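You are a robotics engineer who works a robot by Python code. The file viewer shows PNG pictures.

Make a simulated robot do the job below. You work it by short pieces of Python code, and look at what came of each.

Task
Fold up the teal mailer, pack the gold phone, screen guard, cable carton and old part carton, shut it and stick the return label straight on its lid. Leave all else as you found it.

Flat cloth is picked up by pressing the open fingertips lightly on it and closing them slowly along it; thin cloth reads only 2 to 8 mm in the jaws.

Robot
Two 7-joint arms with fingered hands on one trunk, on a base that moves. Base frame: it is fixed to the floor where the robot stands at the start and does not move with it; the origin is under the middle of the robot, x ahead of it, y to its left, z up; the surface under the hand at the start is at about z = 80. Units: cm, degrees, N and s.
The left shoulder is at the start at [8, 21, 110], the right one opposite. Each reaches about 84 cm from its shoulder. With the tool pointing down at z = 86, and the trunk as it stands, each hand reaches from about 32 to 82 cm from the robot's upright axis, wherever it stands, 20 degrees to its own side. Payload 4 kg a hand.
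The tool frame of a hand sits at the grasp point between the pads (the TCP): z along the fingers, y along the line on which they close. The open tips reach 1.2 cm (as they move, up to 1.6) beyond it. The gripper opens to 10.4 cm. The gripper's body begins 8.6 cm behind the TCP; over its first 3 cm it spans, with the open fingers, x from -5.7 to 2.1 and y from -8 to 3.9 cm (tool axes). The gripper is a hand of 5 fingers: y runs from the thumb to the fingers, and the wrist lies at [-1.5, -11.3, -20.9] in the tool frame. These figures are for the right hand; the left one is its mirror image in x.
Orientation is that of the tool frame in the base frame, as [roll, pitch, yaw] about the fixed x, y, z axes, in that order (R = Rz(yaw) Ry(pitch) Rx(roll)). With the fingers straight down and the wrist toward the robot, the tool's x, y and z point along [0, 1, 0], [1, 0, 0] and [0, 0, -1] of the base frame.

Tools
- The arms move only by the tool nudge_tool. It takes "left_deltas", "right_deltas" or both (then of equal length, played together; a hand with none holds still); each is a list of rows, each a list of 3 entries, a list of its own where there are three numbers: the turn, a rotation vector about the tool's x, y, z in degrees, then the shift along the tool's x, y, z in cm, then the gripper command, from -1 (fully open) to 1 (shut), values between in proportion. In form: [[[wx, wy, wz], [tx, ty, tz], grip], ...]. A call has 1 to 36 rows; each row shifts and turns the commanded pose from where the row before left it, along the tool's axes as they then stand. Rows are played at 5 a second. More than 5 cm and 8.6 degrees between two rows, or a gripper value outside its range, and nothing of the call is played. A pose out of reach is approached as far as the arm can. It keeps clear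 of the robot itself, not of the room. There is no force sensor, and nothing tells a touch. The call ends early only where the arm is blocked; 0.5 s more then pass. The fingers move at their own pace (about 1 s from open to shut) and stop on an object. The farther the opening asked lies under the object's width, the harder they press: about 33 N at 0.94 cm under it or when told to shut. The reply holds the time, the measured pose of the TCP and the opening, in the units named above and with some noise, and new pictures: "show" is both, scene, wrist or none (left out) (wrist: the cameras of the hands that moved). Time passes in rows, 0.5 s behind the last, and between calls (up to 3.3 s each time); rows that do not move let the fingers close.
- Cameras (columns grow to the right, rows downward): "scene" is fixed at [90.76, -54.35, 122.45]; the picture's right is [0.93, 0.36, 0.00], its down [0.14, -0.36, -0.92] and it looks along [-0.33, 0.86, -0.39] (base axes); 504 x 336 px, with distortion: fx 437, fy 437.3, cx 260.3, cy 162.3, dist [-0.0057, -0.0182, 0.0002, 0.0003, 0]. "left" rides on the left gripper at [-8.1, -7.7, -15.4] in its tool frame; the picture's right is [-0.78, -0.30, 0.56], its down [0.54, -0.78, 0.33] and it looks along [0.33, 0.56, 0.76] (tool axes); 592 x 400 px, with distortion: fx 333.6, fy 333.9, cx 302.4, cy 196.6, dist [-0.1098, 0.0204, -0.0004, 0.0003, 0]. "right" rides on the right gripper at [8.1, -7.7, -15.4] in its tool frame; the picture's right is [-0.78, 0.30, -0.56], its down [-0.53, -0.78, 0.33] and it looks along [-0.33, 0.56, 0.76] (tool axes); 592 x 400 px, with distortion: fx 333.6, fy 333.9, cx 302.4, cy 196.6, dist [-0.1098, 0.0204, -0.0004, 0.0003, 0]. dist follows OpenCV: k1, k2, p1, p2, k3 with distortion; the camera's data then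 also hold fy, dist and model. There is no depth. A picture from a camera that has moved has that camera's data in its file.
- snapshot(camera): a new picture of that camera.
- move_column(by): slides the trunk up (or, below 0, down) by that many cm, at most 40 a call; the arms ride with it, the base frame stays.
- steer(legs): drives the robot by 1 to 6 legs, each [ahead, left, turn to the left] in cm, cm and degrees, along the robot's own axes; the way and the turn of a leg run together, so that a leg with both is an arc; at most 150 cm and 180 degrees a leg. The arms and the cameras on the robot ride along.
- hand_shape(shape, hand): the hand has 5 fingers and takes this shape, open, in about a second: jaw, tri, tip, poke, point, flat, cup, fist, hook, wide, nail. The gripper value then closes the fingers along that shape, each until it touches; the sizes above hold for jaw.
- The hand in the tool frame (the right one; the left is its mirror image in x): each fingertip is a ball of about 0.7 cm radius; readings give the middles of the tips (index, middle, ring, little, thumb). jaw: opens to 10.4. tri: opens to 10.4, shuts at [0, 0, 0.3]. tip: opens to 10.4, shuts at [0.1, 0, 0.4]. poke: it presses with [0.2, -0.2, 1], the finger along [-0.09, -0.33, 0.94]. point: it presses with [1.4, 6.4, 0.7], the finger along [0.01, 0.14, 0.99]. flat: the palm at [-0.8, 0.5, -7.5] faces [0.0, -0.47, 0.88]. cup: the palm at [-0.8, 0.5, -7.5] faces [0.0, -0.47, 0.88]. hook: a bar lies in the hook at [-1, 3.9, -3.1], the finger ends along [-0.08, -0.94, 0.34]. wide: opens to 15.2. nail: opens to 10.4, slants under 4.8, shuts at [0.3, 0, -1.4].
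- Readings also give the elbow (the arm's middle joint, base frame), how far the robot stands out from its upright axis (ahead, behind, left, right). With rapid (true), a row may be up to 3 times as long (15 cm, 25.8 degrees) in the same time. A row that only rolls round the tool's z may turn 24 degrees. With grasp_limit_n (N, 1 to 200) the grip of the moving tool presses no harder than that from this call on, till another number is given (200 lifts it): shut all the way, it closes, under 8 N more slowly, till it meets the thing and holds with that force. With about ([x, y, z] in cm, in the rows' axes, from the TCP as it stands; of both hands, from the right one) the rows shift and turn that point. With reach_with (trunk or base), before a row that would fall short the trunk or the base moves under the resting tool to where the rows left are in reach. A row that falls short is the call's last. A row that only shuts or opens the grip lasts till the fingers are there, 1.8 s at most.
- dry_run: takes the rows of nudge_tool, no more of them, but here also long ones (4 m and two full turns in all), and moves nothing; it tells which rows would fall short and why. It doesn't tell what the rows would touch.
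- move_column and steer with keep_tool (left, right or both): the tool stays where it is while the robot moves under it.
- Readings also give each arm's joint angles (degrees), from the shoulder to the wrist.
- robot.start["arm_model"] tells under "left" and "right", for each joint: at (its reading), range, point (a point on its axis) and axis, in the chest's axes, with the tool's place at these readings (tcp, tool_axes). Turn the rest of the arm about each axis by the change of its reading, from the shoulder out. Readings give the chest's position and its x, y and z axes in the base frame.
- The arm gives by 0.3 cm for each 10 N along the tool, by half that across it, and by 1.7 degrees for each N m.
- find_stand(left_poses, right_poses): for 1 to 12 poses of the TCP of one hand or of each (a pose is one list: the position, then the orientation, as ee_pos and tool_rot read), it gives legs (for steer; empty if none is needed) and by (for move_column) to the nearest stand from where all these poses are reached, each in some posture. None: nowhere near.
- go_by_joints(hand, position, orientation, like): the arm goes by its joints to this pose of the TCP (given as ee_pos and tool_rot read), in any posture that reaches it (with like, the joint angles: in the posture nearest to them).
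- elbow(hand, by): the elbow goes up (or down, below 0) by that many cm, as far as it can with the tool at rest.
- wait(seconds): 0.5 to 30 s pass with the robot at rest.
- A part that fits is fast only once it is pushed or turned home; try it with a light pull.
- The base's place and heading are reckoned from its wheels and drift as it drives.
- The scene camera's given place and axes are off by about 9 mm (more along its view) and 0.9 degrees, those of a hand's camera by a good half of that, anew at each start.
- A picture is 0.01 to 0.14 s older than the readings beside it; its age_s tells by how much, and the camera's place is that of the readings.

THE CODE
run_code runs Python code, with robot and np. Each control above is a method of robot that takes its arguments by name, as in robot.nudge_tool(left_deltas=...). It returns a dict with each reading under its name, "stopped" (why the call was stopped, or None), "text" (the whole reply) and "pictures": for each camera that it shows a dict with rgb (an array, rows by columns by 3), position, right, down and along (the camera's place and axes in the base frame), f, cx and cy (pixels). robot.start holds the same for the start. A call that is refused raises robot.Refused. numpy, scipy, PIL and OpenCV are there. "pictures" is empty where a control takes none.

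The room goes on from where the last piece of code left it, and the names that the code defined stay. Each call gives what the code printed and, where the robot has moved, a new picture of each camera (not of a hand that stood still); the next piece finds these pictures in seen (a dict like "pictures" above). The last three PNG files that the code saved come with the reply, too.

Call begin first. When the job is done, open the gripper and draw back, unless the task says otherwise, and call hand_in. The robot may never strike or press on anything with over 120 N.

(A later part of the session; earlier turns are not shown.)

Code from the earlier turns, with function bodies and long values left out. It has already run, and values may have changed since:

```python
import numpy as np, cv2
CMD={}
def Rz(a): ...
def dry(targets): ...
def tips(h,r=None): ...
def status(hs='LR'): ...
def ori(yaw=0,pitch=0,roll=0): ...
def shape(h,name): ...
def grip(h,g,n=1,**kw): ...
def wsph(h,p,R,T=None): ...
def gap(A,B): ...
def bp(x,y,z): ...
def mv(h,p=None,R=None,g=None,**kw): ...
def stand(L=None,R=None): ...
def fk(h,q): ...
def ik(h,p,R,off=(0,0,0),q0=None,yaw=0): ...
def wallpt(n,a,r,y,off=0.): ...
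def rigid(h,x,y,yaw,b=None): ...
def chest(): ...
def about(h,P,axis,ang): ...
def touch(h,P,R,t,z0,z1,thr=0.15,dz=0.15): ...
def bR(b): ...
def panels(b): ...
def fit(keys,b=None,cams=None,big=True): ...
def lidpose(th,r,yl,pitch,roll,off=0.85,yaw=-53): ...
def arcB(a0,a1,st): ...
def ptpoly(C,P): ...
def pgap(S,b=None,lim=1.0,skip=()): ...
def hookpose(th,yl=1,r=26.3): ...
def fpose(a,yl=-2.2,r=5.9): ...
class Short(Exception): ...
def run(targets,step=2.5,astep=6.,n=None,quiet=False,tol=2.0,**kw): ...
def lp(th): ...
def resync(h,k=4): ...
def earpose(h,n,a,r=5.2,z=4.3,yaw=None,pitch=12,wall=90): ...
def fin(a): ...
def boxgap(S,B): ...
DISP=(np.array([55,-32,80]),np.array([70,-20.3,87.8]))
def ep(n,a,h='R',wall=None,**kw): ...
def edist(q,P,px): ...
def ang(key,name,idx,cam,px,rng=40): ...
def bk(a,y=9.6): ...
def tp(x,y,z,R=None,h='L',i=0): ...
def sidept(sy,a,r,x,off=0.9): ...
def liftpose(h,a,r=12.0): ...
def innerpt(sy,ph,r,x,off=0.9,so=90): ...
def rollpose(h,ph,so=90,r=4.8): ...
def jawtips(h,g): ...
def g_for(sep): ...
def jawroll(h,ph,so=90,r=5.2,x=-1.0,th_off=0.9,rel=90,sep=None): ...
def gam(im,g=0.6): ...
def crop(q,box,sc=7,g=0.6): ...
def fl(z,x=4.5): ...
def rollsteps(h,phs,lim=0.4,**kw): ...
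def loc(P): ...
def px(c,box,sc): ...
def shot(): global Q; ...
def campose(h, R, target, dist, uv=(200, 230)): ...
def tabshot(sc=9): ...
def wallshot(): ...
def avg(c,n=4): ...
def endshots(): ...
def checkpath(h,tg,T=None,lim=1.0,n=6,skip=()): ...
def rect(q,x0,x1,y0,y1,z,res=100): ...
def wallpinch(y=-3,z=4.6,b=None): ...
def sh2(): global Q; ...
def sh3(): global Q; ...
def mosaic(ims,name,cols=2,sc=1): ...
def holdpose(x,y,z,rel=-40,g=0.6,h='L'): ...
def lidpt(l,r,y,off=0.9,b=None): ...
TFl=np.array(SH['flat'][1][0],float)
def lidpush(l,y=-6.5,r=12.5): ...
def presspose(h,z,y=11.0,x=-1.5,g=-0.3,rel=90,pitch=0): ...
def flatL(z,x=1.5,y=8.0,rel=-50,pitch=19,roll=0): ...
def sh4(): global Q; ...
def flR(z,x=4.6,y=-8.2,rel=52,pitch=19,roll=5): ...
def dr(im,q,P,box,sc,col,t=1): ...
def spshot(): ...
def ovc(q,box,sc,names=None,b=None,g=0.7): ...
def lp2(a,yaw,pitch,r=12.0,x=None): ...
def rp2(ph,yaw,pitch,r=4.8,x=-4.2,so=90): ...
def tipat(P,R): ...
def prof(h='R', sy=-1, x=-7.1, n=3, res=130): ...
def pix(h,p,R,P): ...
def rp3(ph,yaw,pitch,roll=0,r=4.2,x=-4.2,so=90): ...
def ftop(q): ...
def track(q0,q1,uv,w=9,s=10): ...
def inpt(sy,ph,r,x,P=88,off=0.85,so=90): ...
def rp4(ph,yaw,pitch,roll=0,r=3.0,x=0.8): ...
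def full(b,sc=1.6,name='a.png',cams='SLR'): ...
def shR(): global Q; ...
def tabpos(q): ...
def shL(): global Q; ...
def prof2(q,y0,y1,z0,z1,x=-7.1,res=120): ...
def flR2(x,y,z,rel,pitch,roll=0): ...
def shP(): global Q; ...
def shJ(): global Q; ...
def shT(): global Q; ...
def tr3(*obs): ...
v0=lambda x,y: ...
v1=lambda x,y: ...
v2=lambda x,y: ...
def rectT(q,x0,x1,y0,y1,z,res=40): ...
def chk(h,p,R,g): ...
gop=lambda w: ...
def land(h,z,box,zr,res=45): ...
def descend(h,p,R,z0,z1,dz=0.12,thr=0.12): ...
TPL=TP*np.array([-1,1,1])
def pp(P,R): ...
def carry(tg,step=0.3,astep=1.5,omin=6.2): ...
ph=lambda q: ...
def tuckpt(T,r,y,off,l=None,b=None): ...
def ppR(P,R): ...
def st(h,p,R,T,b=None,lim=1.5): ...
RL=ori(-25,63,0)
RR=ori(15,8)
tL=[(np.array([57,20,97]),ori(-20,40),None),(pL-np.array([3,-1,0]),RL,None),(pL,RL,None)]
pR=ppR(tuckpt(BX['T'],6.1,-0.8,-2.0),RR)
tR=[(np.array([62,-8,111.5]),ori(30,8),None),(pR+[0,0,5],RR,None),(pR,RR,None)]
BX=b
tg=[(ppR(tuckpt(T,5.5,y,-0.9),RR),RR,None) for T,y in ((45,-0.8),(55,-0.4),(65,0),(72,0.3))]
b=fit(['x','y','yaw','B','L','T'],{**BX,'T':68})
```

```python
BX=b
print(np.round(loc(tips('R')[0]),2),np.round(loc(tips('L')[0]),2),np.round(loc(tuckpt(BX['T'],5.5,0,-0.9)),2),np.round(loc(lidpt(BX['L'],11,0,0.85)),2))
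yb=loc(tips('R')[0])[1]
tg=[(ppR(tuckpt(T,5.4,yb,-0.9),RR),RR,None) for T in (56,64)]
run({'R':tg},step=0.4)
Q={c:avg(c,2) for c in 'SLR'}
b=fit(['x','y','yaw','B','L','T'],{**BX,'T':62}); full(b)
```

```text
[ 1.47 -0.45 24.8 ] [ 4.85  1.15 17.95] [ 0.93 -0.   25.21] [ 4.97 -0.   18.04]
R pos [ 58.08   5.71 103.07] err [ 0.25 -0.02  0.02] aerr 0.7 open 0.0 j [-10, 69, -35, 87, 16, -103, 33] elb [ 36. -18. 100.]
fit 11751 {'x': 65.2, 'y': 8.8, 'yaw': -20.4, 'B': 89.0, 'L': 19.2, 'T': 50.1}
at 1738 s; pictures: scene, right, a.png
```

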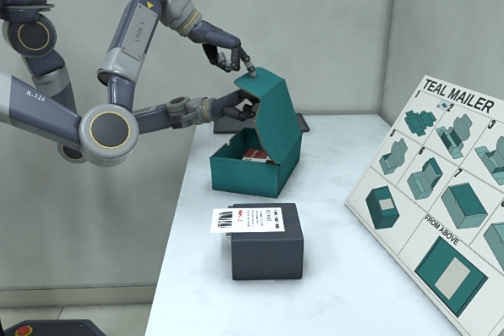

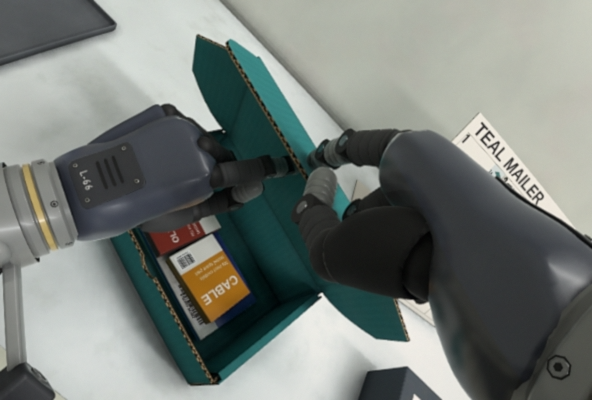

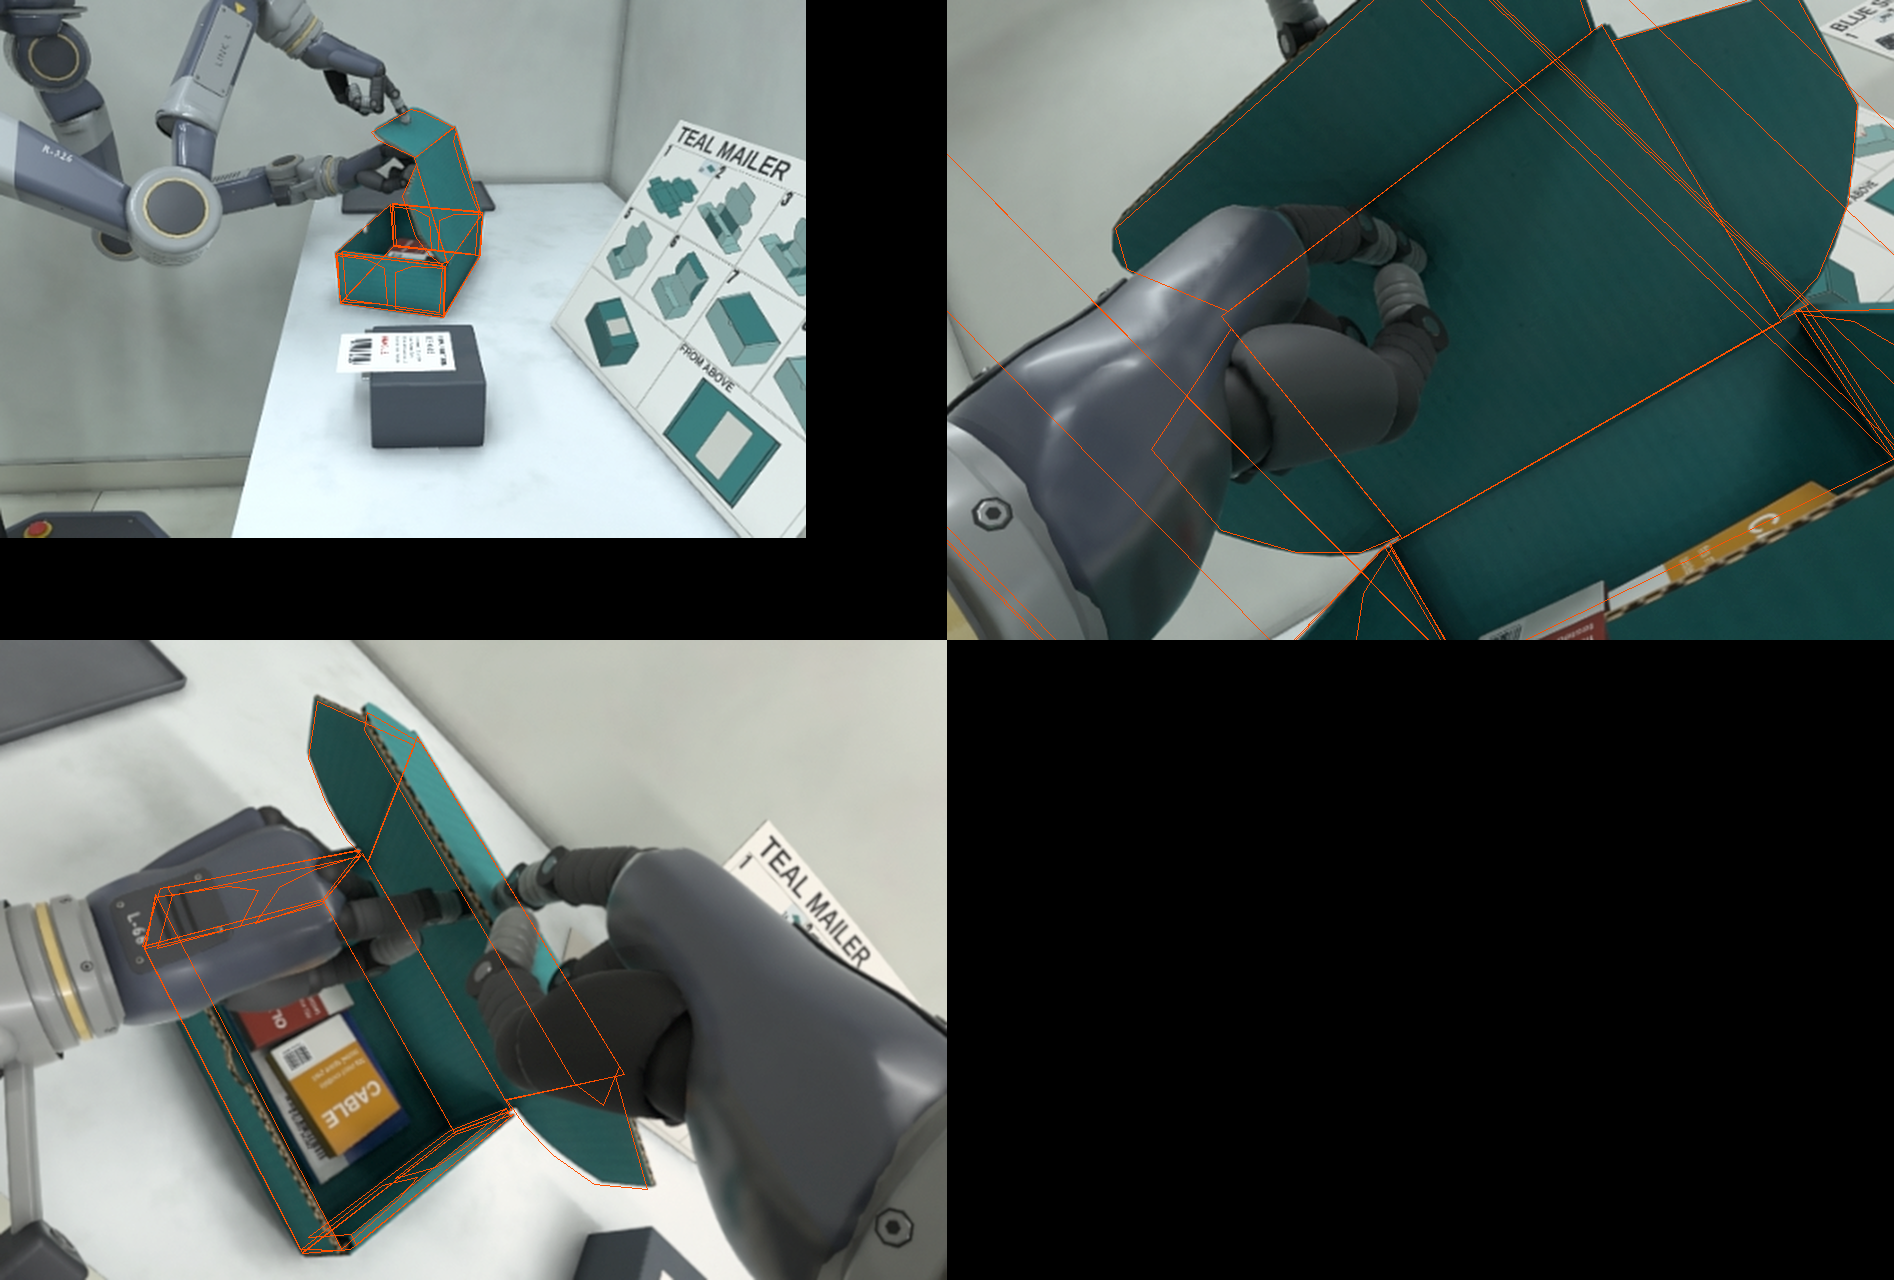

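```python
BX=b; status()
p0=CMD['R'][0].copy()
run({'R':[(p0+[1.5,-0.3,2.0],RR,None),(p0+[3.5,-0.6,4.0],RR,None),(p0+[5.5,-1,8],RR,None),(p0+[5,-1,10],RR,None)]},step=0.6)
pl=CMD['L'][0].copy()
mv('L',pl+[-4,1.5,0],RL,step=1)
Q={c:avg(c,2) for c in 'SLR'}
b=fit(['x','y','yaw','B','L','T','DL','DR'],{**BX,'T':25,'L':0}); full(b)
```

```text
L pos [66.58 11.29 92.67] err [-0.18  0.02  0.07] aerr 0.6 open 9.6 j [34, 19, -38, 90, 95, -19, -80] elb [16. 27. 83.]
R pos [ 58.08   5.71 103.07] err [ 0.25 -0.02  0.02] aerr 0.7 open 0.0 j [-10, 69, -35, 87, 16, -103, 33] elb [ 36. -18. 100.]
R pos [ 62.98   4.88 113.  ] err [ 0.15  0.15 -0.05] aerr 0.4 open 0.0 j [-12, 87, -30, 66, 22, -102, 25] elb [ 38. -16. 109.]
L pos [62.61 12.8  92.6 ] err [-0.15  0.03 -0.  ] aerr 0.4 open 9.6 j [40, 10, -38, 98, 88, -25, -76] elb [11. 24. 82.]
fit 9939 {'x': 65.1, 'y': 8.8, 'yaw': -19.9, 'B': 88.3, 'L': 0.2, 'T': 32.6, 'DL': 23.0, 'DR': 3.8}
at 1744 s; pictures: scene, right, left, a.png
```

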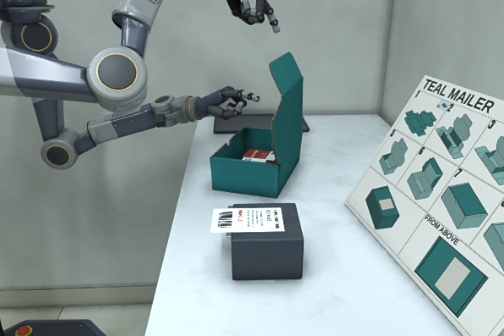

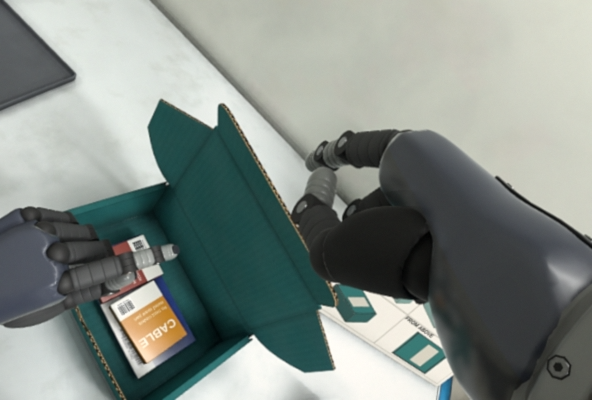

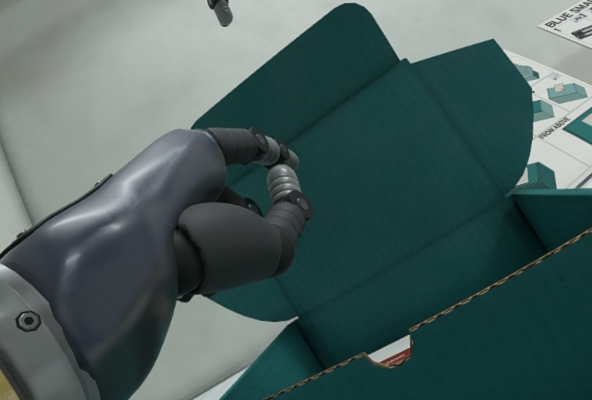

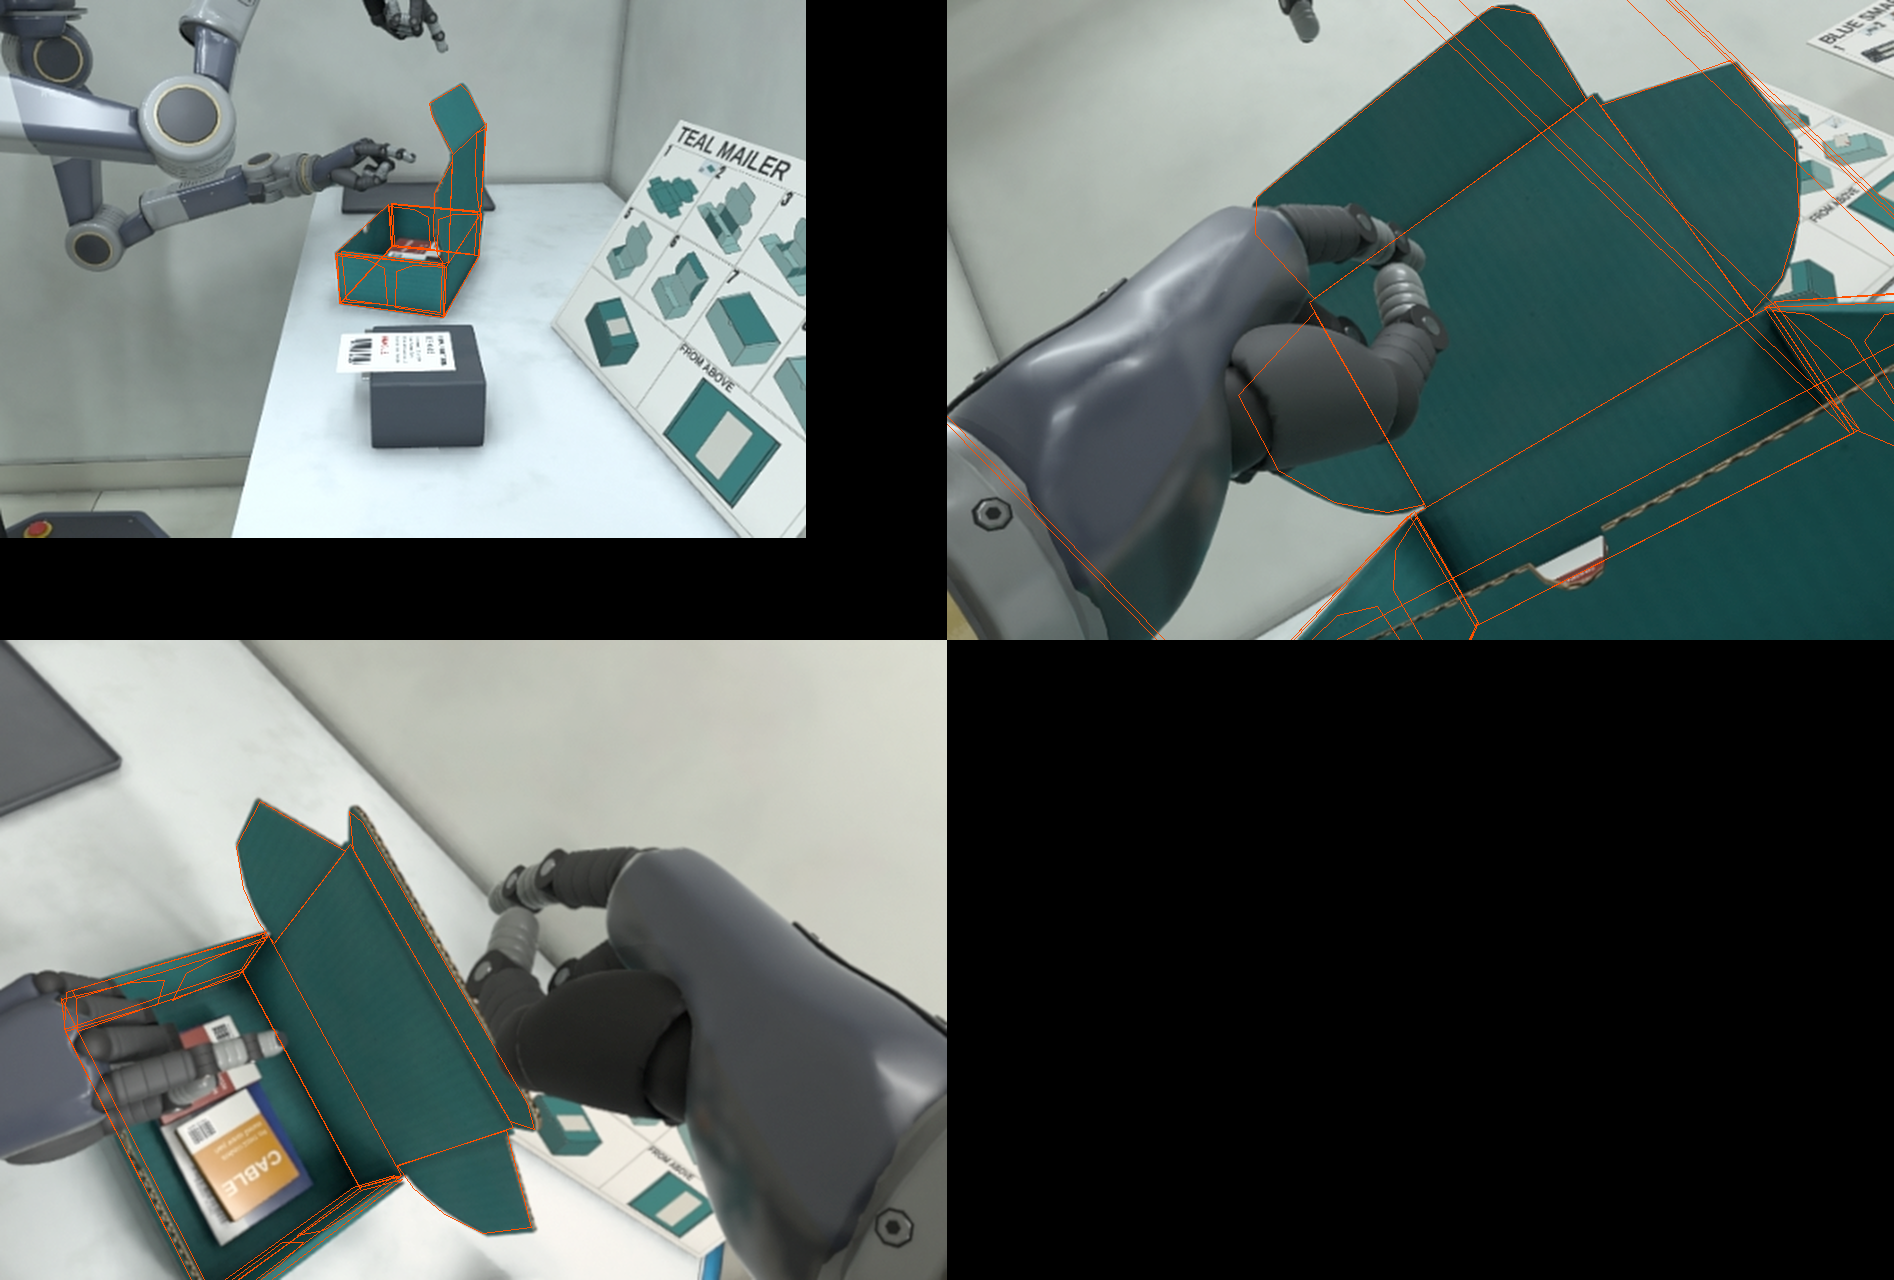

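```python
BX=b
print(TFl)
p,R,g=jawroll('L',181,r=4.2,x=-0.8,th_off=0.8); print(np.round(p,2),np.round(R,2),g)
print(chk('L',p,R,g))
```

```text
[[ 1.23  9.68 -2.5 ]
 [-1.1  10.59 -2.02]
 [-3.34  9.69 -2.37]
 [-5.59  7.58 -3.69]
 [ 4.02  5.71 -4.58]]
[68.11 19.43 83.82] [[ 0.94 -0.34 -0.  ]
 [-0.34 -0.94 -0.  ]
 [ 0.    0.   -1.  ]] 0.8446923862808259
('ymax 34.1 wr', {'FL': (-0.1, 'ix5'), 'BL': (0.0, 'md5'), 'DL': (0.8, 'palm'), 'SL': (-0.3, 'th5'), 'PL': (1.4, 'lt4'), 'IL': (-0.1, 'ix5')}, (2.25, [14, 81, -50, 12, 84, -96, -112], [40.0, 29.0, 105.0], [70.0, 29.0, 105.0]), [[67.2, 18.8, 83.4], [68.8, 18.1, 83.4], [70.4, 17.5, 83.8], [71.7, 16.7, 85.1], [68.5, 20.4, 83.6]])
at 1744 s; pictures: none, as the robot has not moved
```

```python
for x in (-1.5,-3):
    p,R,g=jawroll('R',181,r=3.6,x=x,th_off=0.8); print(x,np.round(p,1),chk('R',p,R,gop(3.0))[1:3], boxgap(wsph('R',p,R,jawtips('R',gop(3))),DISP))
b2={**BX,'x':60.,'y':8.3,'yaw':0}
bs=BX; BX=b2
p,R,g=jawroll('R',181,r=3.6,x=-2,th_off=0.8); print(np.round(p,1),chk('R',p,R,gop(1))[1:3]); SR=wsph('R',p,R,jawtips('R',0.85))
for yw,pt in [(-15,75),(-15,60),(-25,65)]:
    R=ori(yw,pt)
    for T in (33,60,100):
        P=tuckpt(T,6.9,0,0,l=-5)+np.array([1.2,0,0.8]) if T<80 else tuckpt(T,6,0,-0.85,l=-5)
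        p=pp(P,R); print(yw,pt,T,np.round(P,1),st('L',p,R,TPL,{**BX,'T':T,'L':-5}),round(gap(wsph('L',p,R,TPL),SR)[0],1))
BX=bs
```

```text
-1.5 [59.9 -1.  84.4] ({'FR': (1.3, 'ix5'), 'BR': (1.6, 'rg5'), 'SR': (1.0, 'th5'), 'PR': (1.9, 'lt4'), 'IR': (1.1, 'ix5')}, (0.0, [3, 52, -27, 67, 48, -87, -42], [33.0, -23.0, 91.0], [57.0, -12.0, 105.0])) (13.3, 'fl1')
-3 [58.5 -0.5 84.4] ({'FR': (1.3, 'md5'), 'BR': (1.8, 'rg5'), 'SR': (1.0, 'th5'), 'PR': (1.9, 'lt4'), 'IR': (1.1, 'ix5')}, (0.0, [3, 51, -28, 71, 48, -88, -39], [33.0, -24.0, 91.0], [56.0, -12.0, 105.0])) (13.6, 'fl1')
[58.  -2.7 84.4] ({'FR': (0.3, 'ix5'), 'BR': (0.6, 'rg5'), 'SR': (-0.0, 'th5'), 'PR': (1.1, 'lt4'), 'IR': (0.1, 'ix5')}, (0.0, [3, 55, -23, 62, 55, -97, -62], [34.0, -23.0, 92.0], [60.0, -14.0, 105.0]))
-15 75 33 [ 67.5   8.3 108.9] ({'T': (0.1, 'ix4')}, (0.01, [7, 18, -15, 98, 64, -6, -56]), 'minz 92.5') 9.2
-15 75 60 [ 65.    8.3 106.8] ({'T': (0.1, 'ix4')}, (0.01, [20, 13, -29, 101, 100, -3, -91]), 'minz 90.4') 9.7
-15 75 100 [ 63.3   8.3 102.4] ({'T': (-0.0, 'ix5')}, (0.02, [10, 5, -17, 99, 144, -11, -140]), 'minz 86.0') 7.8
-15 60 33 [ 67.5   8.3 108.9] ({'T': (0.4, 'ix4')}, (0.01, [5, 23, -10, 108, 16, -33, -8]), 'minz 99.3') 12.4
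-15 60 60 [ 65.    8.3 106.8] ({'T': (0.4, 'ix4')}, (0.01, [9, 16, -15, 112, 16, -30, -8]), 'minz 97.2') 11.0
-15 60 100 [ 63.3   8.3 102.4] ({'T': (-0.0, 'ix5')}, (0.01, [17, 7, -24, 112, 21, -21, -15]), 'minz 92.8') 8.7
-25 65 33 [ 67.5   8.3 108.9] ({'T': (0.3, 'ix4')}, (0.0, [23, 25, -25, 101, 54, -26, -35]), 'minz 97.0') 12.7
-25 65 60 [ 65.    8.3 106.8] ({'T': (0.3, 'ix4')}, (0.0, [28, 18, -30, 105, 58, -25, -40]), 'minz 94.9') 11.4
-25 65 100 [ 63.3   8.3 102.4] ({'T': (-0.0, 'ix5')}, (0.0, [37, 11, -38, 104, 74, -23, -61]), 'minz 90.5') 9.3
at 1744 s; pictures: none, as the robot has not moved
```

```python
p,Rw,g=jawroll('R',181,r=3.1,x=-2,th_off=0.8)
mv('L',np.array([55,20,96]),ori(-25,55),quiet=True)
mv('R',np.array([58,-2,110]),ori(35,8),quiet=True)
shape('R','jaw'); grip('R',gop(2.8),n=3)
tg=[(p+[-1,0,17],ori(60,3),None),(p+[0,0,9],Rw,None),(p+[0,0,5],Rw,None)]
checkpath('R',tg,lim=1.5)
run({'R':tg})
Q={c:avg(c,2) for c in 'SLR'}
b=land('R',0,(50,72,-10,10),87.6,36)
mosaic([b,Q['R']['rgb'],Q['L']['rgb']],'a.png',2,1.2)
```

```text
{'T': (1.3, 'lt2')} minz 100.8 disp 21.7 tray 42.5 other 13.0 (0.0, [1, 69, -22, 76, 50, -101, -19], [38.0, -23.0, 99.0], [54.0, -12.0, 122.0])
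{'T': (1.4, 'lt1')} minz 92.8 disp 16.7 tray 38.5 other 12.0 (0.0, [2, 63, -25, 69, 51, -97, -34], [37.0, -23.0, 96.0], [57.0, -12.0, 115.0])
{} minz 88.8 disp 14.9 tray 37.3 other 12.4 (0.0, [3, 58, -26, 69, 50, -93, -37], [35.0, -23.0, 94.0], [57.0, -12.0, 111.0])
R pos [59.59 -0.75 89.7 ] err [ 0.11  0.1  -0.23] aerr 0.3 open 2.63 j [3, 57, -26, 70, 50, -92, -37] elb [ 33. -23.  94.]
at 1754 s; pictures: scene, right, left, a.png
```

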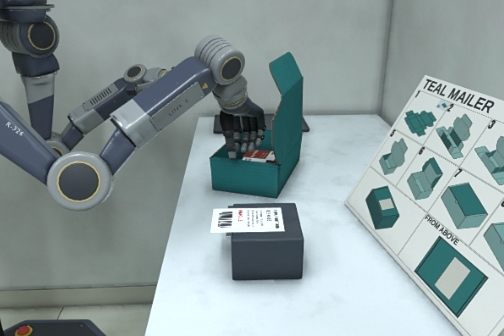

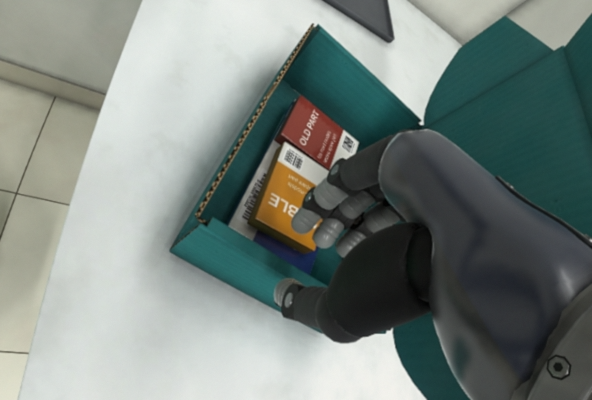

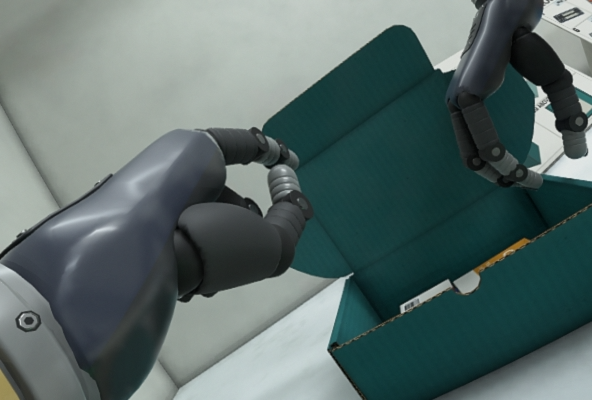

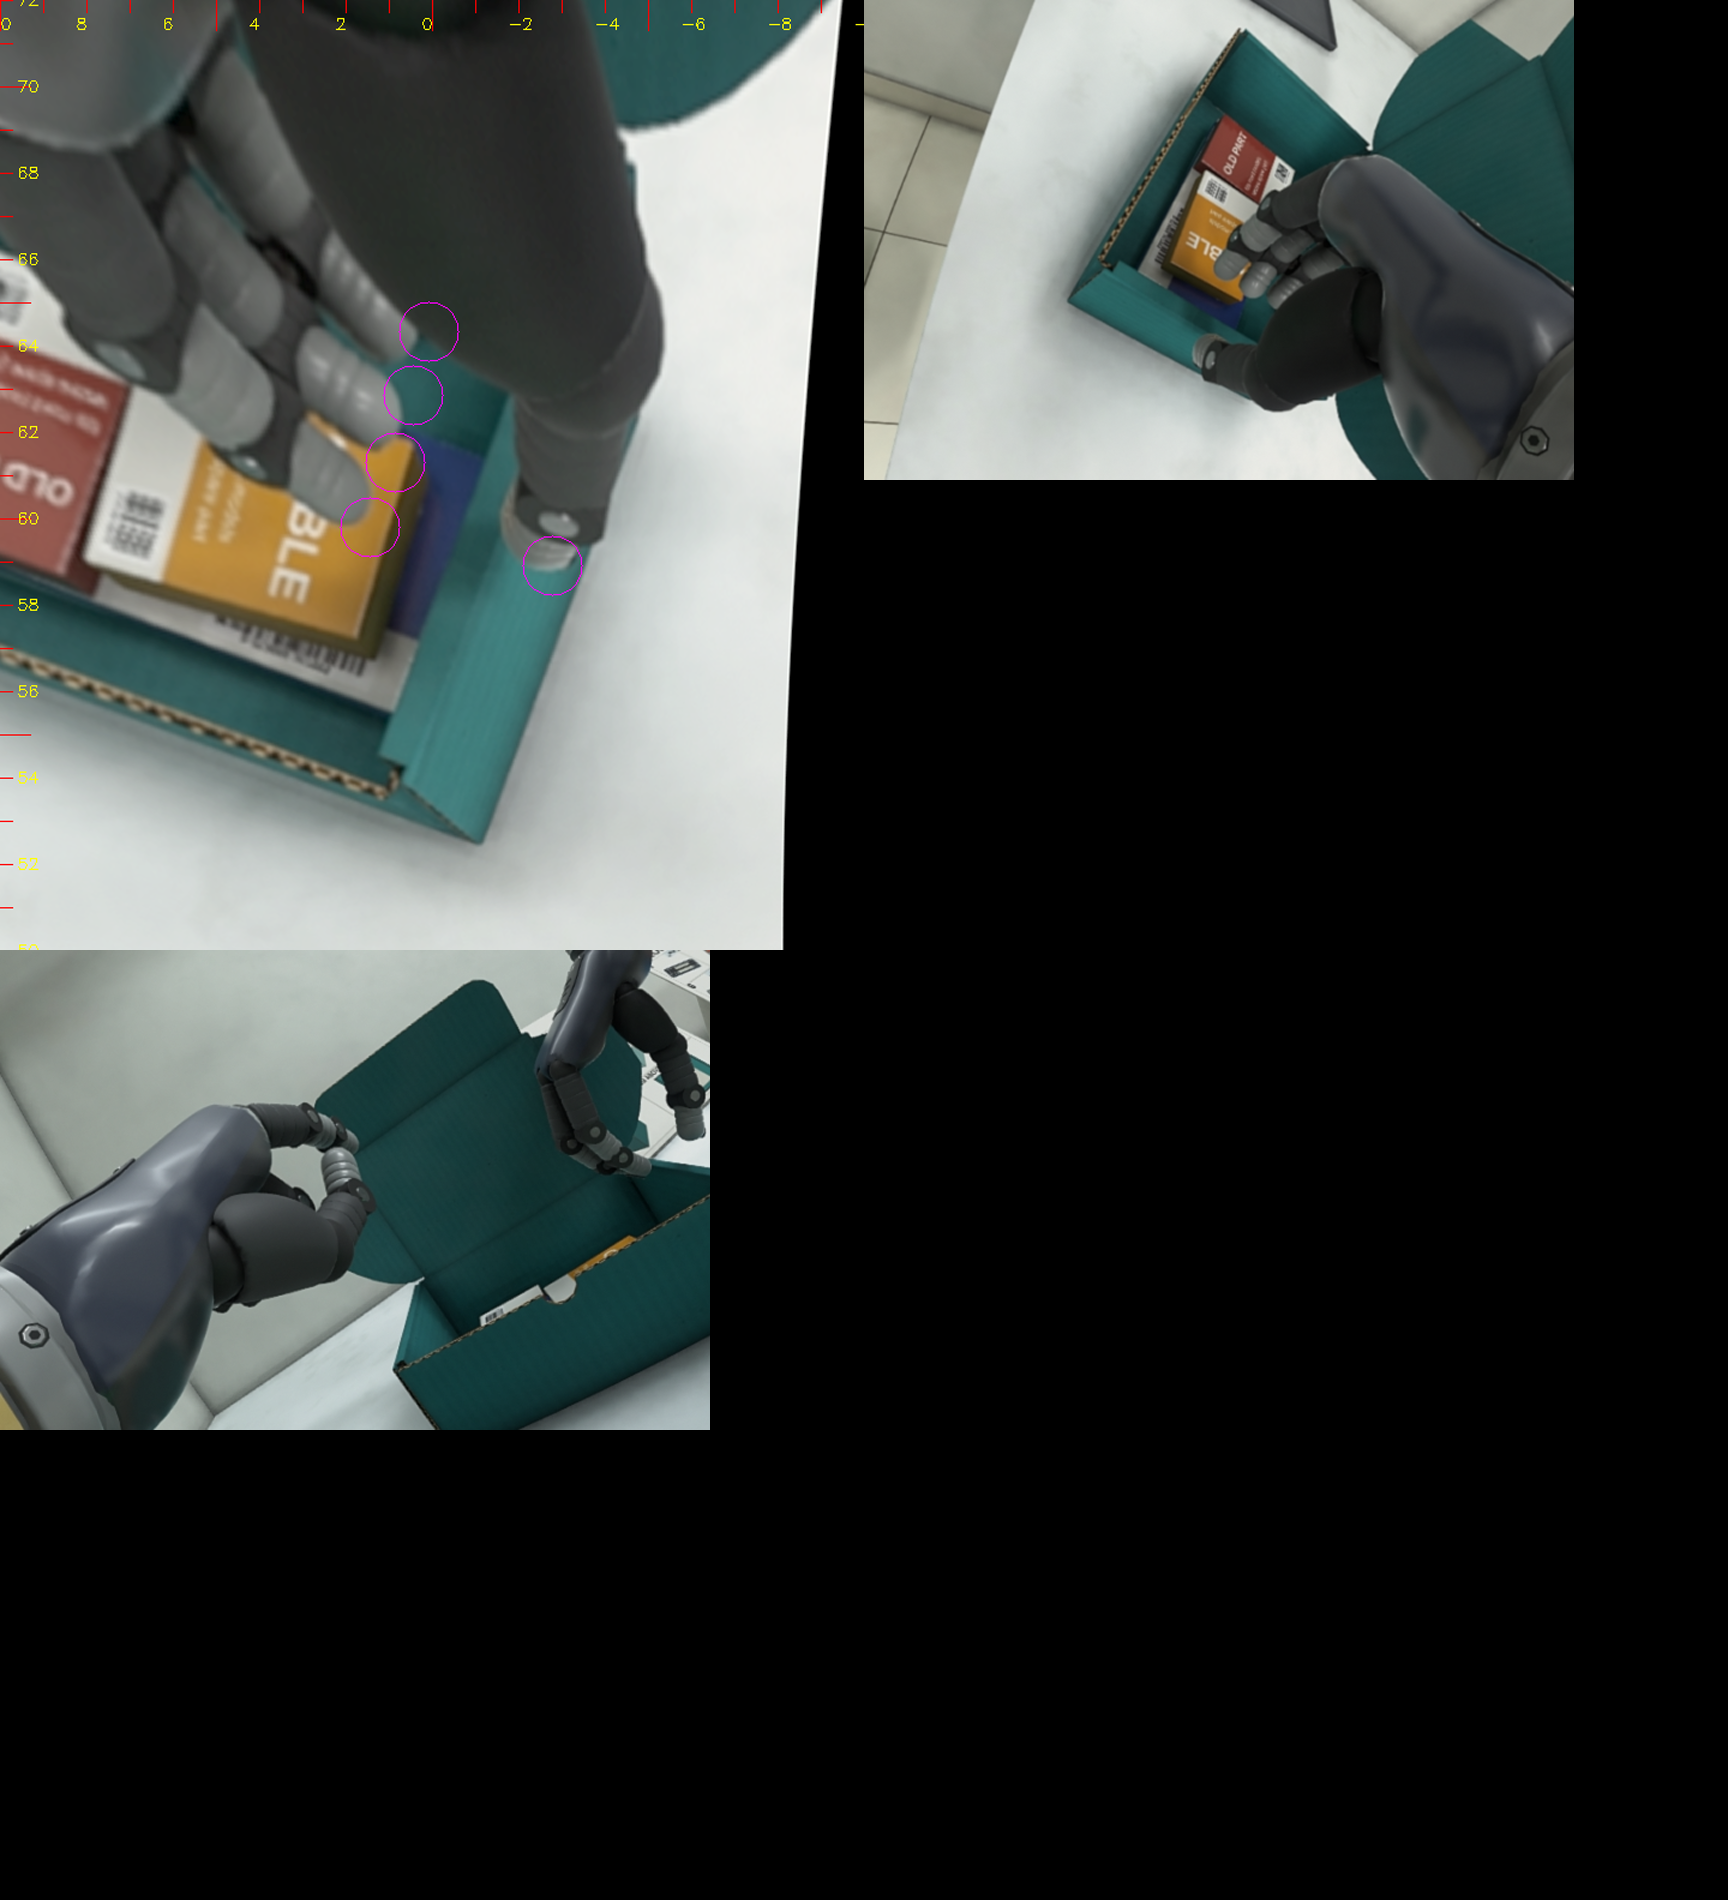

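```python
mv('R',p+[0,-0.1,0.25],Rw,step=1)
grip('R',1,n=6,grasp_limit_n=12); status('R')
Q={c:avg(c,2) for c in 'SLR'}
BX=fit(['x','y','yaw'],BX,big=False)
tg=[]
for t in (0.33,0.66,1):
    q_,R_=rigid('R',BX['x']+(60.3-BX['x'])*t,BX['y']+(8.3-BX['y'])*t,BX['yaw']*(1-t)); tg.append((q_,R_,None))
run({'R':tg},step=0.5,astep=1.5)
Q={c:avg(c,2) for c in 'SLR'}
BX=fit(['x','y','yaw','B','L','T'],{**BX,'x':60.3,'y':8.3,'yaw':0}); full(BX)
```

```text
R pos [59.68 -0.91 85.05] err [ 0.2   0.04 -0.13] aerr 0.3 open 2.63 j [4, 52, -27, 69, 48, -87, -41] elb [ 32. -24.  92.]
R pos [59.65 -0.89 85.04] err [ 0.18  0.06 -0.14] aerr 0.2 open 1.22 j [3, 52, -27, 69, 49, -88, -41] elb [ 32. -24.  92.]
fit 10819 {'x': 65.2, 'y': 9.2, 'yaw': -20.4}
R pos [58.6  -3.18 85.14] err [ 0.18  0.   -0.04] aerr 0.3 open 1.05 j [5, 56, -26, 61, 58, -96, -62] elb [ 33. -24.  94.]
fit 5432 {'x': 63.5, 'y': 7.2, 'yaw': -17.0, 'B': 89.1, 'L': -3.7, 'T': 35.8}
at 1760 s; pictures: scene, right, a.png
```

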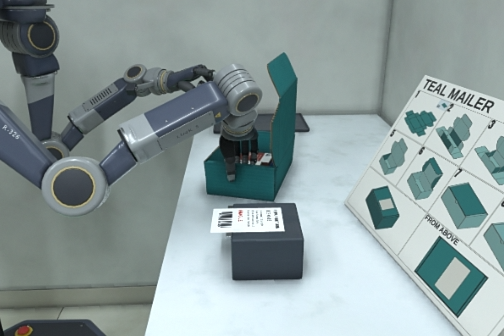

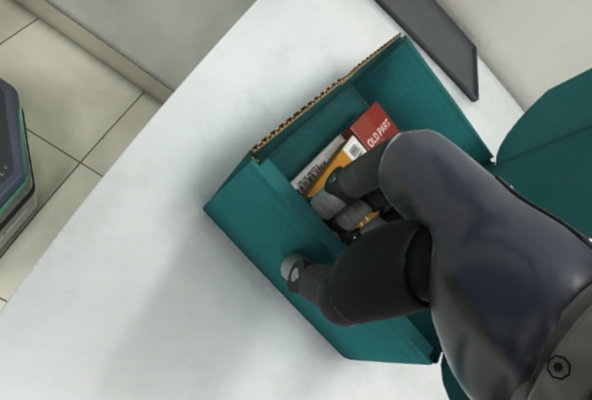

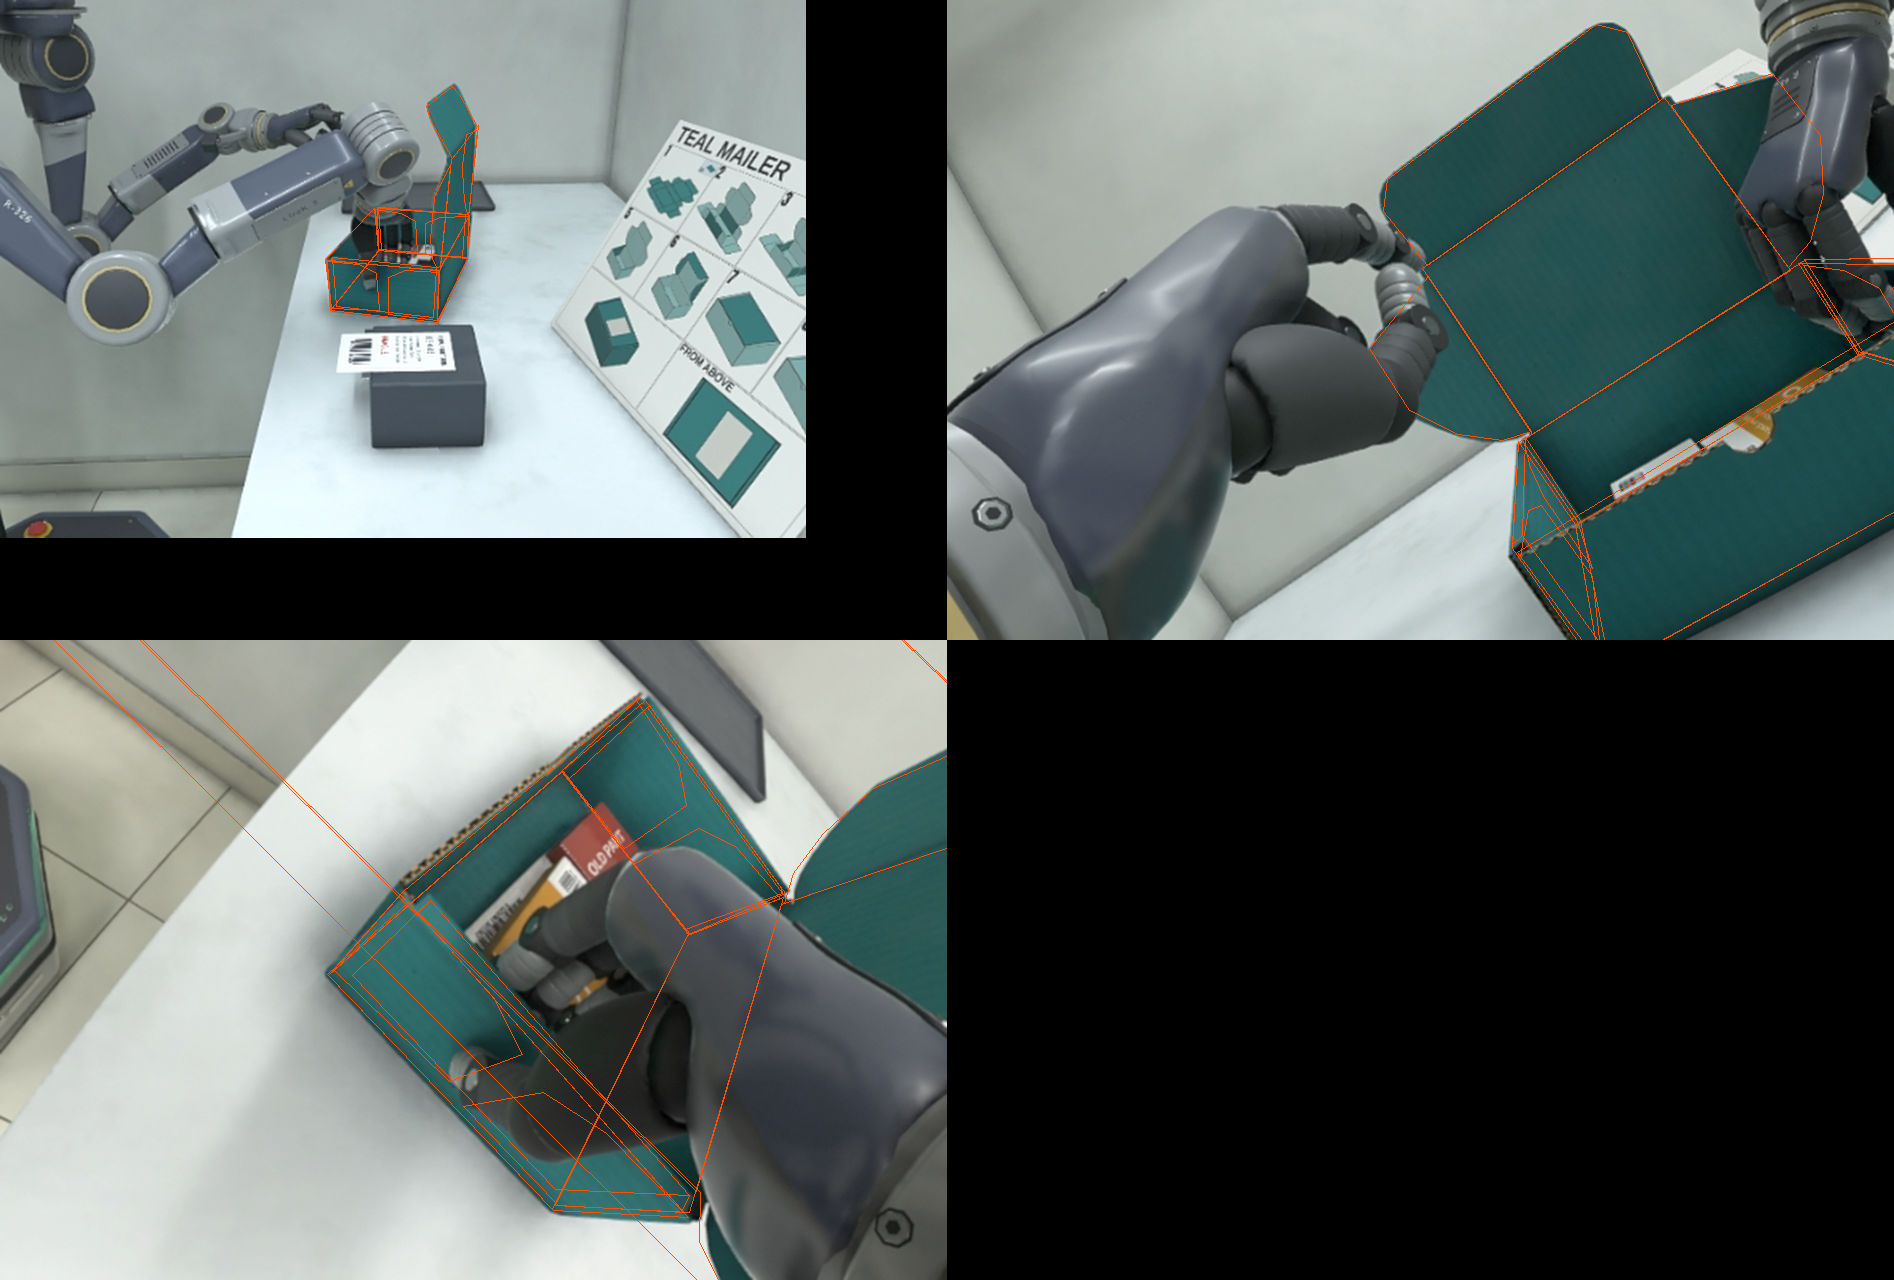

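```python
RL2=ori(-60,35)
P0=bp(-4.5,12.3,4.6)
piv=CMD['R'][0]+np.array([0.18,0,0]); 
def arcp(k,dy=0): 
    P=bp(-4.5,12.3+dy,4.6); v=P-piv; return piv+Rz(k)@v
tg=[(pp(bp(-6,16,12),RL2),RL2,None),(pp(bp(-4.5,14,5),RL2),RL2,None),(pp(bp(-4.5,12.6,4.6),RL2),RL2,None)]
checkpath('L',tg+[(pp(arcp(17),RL2),RL2,None)],TPL,lim=1.2); print(dry({'L':tg+[(pp(arcp(17),RL2),RL2,None)]})[:150])
run({'L':tg},step=1.5)
Q={c:avg(c,2) for c in 'SLR'}; full(BX)
```

```text
{} minz 89.3 disp 39.7 tray 8.9 other 17.8 (0.0, [47, 49, -25, 57, 91, -89, -77], [25.0, 37.0, 91.0], [52.0, 49.0, 99.0])
{} minz 82.3 disp 41.5 tray 2.1 other 19.1 (0.0, [44, 44, -25, 51, 90, -85, -86], [25.0, 35.0, 89.0], [53.0, 46.0, 92.0])
{'SL': (0.2, 'ix5'), 'FL': (0.7, 'ix5'), 'IL': (0.9, 'ix5')} minz 81.9 disp 40.2 tray 2.0 other 17.8 (0.0, [44, 42, -26, 54, 90, -83, -85], [24.0, 34.0, 88.0], [52.0, 45.0, 92.0])
{'FL': (-0.5, 'ix5'), 'SL': (-0.5, 'ix5'), 'PL': (1.0, 'ix3'), 'IL': (0.1, 'ix5'), 'F': (-0.5, 'ix5')} minz 81.9 disp 40.1 tray 2.1 other 17.5 (0.0, [55, 31, -30, 72, 87, -89, -80], [18.0, 33.0, 85.0], [45.0, 45.0, 92.0])
every row is in reach
left fingertips at the last pose, as now bent (base frame): [[42.2, 41.7, 84.6], [36.2, 48.9, 85.2], [36.6, 50.5, 85.5], [37.1, 
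L pos [61.49 25.73 80.88] err [ 0.01 -0.16 -0.1 ] aerr 0.4 open 9.6 j [47, 43, -33, 55, 94, -81, -85] elb [22. 36. 89.]
at 1765 s; pictures: scene, left, a.png
```

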